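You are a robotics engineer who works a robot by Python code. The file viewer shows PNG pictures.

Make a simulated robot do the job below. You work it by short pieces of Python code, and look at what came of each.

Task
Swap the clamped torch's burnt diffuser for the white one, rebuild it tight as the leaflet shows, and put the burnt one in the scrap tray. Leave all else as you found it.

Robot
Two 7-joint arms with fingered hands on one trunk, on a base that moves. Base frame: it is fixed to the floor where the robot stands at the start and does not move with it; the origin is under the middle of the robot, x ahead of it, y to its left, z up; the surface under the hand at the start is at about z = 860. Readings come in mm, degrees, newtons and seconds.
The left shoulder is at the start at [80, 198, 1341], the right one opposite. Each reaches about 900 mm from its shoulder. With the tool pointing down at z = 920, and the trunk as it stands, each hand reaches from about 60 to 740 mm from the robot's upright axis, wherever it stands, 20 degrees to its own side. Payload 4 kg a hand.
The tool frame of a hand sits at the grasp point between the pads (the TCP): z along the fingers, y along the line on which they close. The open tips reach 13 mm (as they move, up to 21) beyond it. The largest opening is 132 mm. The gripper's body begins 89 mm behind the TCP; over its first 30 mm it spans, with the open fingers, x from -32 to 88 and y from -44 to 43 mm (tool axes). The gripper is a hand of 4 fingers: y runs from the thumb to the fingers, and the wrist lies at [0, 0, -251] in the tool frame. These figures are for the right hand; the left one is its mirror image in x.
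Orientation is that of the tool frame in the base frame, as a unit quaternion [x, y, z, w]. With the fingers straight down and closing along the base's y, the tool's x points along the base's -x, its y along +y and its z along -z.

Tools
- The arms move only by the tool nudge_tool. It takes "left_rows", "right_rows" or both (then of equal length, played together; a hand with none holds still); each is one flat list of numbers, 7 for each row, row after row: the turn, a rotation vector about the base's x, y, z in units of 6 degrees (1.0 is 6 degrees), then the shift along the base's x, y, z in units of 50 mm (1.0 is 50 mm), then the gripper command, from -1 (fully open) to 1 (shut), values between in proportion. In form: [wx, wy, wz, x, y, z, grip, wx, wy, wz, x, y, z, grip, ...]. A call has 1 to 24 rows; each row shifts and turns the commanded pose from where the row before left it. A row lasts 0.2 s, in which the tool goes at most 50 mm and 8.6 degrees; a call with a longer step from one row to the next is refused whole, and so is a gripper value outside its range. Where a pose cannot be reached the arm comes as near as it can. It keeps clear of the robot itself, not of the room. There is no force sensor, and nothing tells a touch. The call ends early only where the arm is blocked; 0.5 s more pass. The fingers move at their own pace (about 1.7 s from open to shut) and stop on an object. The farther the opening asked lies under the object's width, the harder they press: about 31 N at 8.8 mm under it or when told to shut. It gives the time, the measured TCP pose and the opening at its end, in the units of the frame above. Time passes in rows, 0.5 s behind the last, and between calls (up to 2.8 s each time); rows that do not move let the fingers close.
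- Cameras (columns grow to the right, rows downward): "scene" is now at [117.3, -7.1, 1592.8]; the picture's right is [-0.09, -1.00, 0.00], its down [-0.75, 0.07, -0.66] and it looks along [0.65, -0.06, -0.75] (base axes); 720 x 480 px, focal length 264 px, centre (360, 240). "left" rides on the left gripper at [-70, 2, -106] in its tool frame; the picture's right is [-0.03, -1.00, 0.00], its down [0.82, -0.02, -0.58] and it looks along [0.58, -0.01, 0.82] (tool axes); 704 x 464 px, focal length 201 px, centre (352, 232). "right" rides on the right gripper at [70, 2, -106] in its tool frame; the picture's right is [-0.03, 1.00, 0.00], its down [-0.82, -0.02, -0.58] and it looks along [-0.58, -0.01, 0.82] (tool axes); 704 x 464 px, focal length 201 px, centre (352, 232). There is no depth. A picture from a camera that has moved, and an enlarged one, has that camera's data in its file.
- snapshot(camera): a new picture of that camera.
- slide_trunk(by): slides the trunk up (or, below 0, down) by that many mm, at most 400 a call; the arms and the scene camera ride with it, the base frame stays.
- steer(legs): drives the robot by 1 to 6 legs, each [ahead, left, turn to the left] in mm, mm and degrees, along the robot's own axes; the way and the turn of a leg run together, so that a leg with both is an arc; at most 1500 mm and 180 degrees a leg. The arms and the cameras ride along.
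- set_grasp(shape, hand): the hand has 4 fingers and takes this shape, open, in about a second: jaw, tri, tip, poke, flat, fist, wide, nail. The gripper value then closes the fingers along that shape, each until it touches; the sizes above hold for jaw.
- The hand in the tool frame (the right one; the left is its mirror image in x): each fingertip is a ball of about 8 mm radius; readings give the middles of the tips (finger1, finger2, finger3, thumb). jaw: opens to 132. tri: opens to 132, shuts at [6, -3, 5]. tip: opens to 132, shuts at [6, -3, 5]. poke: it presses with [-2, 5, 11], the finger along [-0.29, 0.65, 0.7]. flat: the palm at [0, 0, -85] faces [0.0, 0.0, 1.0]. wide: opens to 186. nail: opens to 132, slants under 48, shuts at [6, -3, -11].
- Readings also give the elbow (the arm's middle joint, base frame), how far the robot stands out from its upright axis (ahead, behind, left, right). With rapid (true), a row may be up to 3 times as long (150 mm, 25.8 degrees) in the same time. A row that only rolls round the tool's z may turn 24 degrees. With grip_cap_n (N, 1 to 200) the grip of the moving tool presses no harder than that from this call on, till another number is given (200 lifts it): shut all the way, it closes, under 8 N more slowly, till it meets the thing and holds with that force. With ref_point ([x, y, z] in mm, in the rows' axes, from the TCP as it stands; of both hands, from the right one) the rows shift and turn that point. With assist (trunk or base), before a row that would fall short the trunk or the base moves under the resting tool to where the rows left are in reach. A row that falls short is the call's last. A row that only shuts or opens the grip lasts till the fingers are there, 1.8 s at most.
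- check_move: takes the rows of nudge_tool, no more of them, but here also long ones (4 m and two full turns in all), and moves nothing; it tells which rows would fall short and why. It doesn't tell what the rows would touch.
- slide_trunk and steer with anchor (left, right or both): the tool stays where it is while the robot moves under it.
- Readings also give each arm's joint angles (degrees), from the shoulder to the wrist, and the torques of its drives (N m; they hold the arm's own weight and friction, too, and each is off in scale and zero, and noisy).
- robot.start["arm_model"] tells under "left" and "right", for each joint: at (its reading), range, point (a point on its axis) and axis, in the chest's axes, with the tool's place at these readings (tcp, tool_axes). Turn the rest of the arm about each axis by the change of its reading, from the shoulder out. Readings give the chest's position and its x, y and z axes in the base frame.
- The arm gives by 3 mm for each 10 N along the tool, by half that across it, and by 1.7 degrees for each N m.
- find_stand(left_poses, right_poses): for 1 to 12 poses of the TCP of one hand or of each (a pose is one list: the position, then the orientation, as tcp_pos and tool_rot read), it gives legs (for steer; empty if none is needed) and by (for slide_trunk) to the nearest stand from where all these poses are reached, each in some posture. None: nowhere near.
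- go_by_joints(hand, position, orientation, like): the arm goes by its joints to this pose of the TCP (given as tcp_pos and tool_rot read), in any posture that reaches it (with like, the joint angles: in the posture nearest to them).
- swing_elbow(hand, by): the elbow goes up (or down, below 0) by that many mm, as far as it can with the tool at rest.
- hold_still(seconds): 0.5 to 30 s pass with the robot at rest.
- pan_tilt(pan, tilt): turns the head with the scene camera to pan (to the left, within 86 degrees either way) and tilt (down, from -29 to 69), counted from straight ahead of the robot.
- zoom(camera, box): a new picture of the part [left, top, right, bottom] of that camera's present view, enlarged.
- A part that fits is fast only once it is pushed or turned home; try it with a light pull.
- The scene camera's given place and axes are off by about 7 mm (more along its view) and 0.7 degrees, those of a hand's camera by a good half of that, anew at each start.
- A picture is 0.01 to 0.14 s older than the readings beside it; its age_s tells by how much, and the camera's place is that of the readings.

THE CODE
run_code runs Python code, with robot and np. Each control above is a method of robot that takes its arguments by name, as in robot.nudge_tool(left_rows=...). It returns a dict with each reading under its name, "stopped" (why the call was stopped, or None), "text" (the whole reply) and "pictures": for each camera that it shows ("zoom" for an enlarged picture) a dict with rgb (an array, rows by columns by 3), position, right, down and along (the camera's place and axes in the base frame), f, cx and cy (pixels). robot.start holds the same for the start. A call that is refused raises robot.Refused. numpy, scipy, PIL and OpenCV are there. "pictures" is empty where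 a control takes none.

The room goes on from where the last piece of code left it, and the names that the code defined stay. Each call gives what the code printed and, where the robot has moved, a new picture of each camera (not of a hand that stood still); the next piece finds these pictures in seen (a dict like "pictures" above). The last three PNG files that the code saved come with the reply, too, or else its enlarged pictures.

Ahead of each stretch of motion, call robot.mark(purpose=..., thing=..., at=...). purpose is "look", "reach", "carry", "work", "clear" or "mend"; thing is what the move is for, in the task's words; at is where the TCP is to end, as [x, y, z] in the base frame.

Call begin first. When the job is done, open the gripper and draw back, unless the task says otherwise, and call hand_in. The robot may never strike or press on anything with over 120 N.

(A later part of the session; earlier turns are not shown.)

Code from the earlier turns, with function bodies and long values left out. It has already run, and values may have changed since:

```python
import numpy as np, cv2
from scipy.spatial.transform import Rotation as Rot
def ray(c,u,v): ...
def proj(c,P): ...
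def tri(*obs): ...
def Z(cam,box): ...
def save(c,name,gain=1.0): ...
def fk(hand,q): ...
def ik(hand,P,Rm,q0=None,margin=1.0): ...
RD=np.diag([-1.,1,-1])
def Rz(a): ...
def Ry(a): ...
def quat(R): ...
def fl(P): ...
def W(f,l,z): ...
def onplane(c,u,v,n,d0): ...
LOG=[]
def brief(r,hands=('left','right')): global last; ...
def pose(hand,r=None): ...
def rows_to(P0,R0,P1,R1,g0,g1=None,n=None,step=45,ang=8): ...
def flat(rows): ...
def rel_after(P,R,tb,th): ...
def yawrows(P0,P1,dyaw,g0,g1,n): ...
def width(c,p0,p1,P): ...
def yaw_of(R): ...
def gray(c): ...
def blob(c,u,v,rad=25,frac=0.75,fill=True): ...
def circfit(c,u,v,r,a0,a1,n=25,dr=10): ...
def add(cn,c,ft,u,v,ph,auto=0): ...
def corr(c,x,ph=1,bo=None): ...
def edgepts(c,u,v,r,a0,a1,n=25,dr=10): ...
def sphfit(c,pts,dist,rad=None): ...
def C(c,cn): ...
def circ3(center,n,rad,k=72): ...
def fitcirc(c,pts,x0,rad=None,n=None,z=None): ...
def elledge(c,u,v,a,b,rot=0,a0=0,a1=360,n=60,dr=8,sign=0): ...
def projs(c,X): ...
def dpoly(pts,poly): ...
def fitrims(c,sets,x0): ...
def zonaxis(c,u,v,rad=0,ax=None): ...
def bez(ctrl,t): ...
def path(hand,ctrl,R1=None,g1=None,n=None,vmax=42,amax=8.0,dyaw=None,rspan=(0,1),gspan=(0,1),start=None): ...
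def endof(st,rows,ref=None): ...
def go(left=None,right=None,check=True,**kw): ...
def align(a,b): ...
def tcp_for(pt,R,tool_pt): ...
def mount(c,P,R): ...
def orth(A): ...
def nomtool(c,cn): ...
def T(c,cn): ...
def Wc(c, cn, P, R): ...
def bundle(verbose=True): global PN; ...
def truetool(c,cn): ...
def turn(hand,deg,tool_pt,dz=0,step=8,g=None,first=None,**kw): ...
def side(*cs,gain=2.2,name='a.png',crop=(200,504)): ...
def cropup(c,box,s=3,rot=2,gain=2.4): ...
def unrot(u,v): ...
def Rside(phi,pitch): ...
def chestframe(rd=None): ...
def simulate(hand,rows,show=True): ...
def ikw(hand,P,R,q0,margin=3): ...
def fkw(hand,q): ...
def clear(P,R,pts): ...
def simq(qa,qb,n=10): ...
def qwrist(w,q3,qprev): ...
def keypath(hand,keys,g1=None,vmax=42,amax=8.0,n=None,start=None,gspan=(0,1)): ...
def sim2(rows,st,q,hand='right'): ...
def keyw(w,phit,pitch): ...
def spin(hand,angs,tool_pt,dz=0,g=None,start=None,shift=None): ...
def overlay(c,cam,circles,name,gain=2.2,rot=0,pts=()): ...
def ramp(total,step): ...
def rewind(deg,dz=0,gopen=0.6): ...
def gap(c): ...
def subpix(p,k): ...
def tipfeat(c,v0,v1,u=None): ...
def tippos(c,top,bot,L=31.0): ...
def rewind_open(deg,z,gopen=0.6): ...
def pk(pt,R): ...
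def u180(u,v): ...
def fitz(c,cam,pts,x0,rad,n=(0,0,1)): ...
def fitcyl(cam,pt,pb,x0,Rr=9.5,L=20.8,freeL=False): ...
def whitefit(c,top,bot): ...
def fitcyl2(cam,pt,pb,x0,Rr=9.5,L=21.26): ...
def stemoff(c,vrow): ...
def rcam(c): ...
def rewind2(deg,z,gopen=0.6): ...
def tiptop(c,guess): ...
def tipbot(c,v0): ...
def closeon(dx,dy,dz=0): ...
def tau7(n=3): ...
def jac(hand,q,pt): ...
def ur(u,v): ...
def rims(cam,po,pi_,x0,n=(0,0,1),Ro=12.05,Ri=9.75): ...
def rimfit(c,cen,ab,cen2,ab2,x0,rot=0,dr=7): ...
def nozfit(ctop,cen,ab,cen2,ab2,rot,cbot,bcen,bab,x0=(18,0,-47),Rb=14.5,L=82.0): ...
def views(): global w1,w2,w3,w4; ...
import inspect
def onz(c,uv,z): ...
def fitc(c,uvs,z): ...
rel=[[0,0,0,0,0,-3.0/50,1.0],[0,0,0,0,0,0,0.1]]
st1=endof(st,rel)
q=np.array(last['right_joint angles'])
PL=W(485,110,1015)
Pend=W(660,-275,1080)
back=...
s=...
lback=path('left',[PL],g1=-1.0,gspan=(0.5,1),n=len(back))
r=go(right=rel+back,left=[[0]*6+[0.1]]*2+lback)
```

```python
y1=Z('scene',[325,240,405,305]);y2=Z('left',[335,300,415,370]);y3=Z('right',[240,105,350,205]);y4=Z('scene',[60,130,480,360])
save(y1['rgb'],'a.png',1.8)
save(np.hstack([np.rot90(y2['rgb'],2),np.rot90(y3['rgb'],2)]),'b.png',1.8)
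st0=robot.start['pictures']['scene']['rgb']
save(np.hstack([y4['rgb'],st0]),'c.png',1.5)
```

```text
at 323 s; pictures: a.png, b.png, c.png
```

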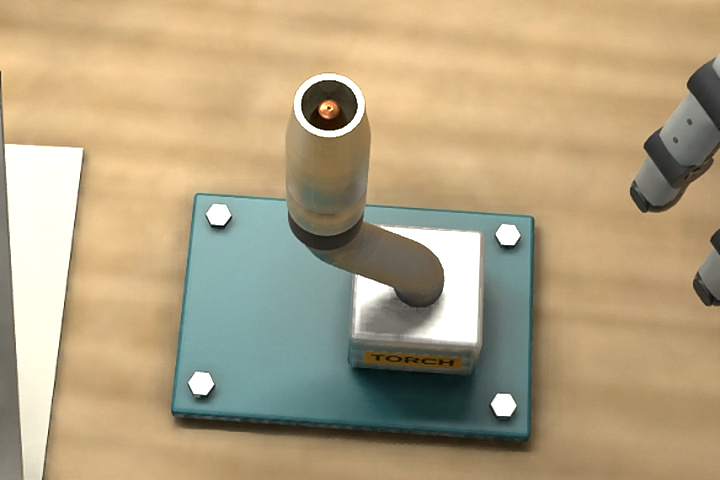

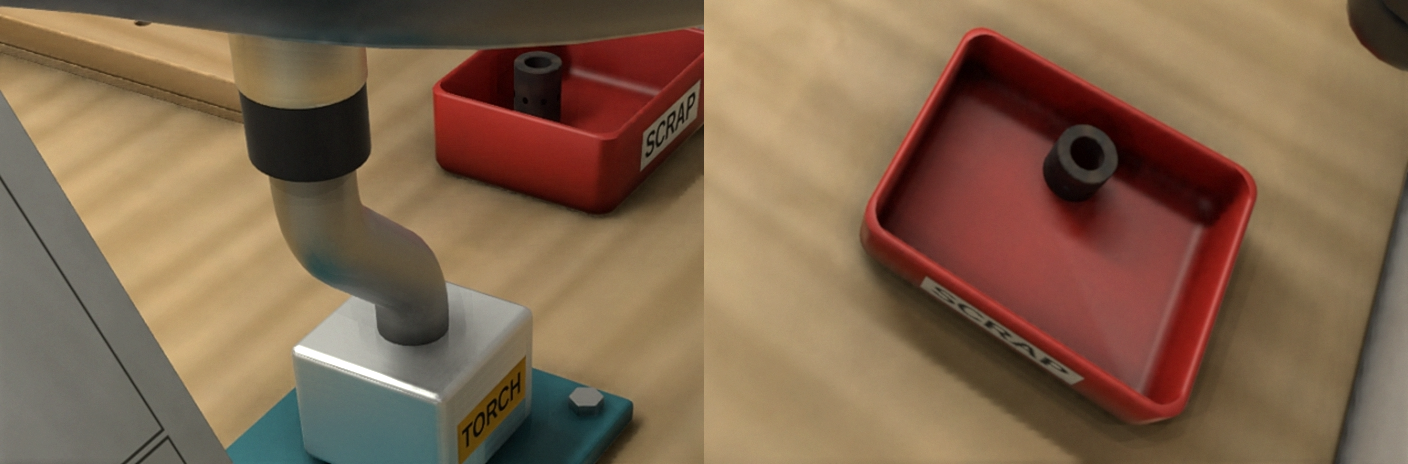

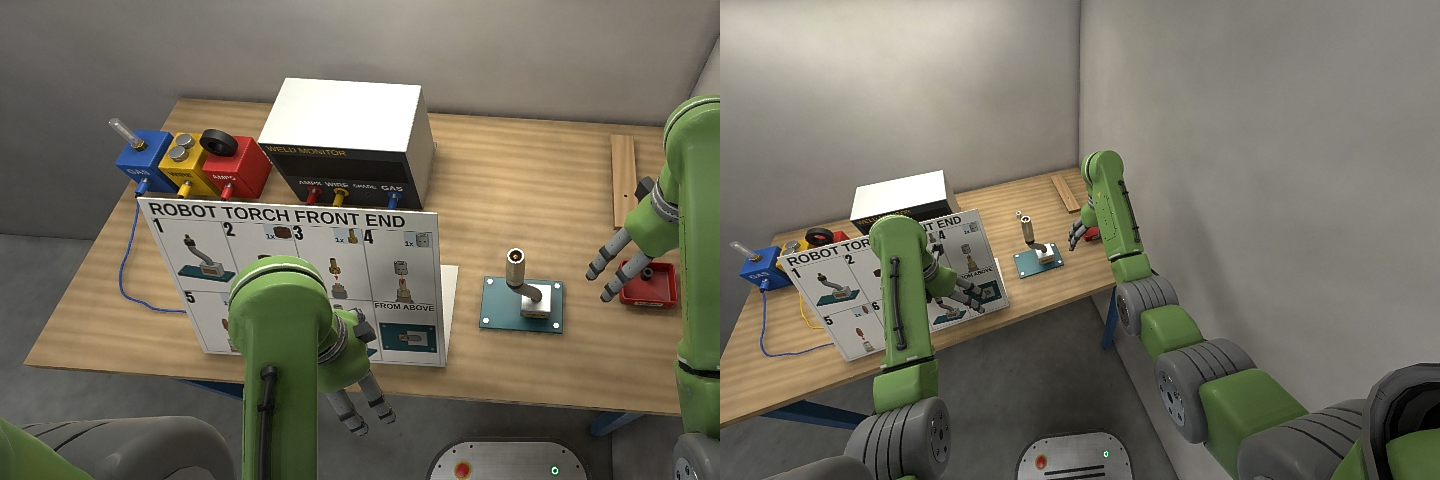

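Request:
hand_in()

```text
Handed in.
```

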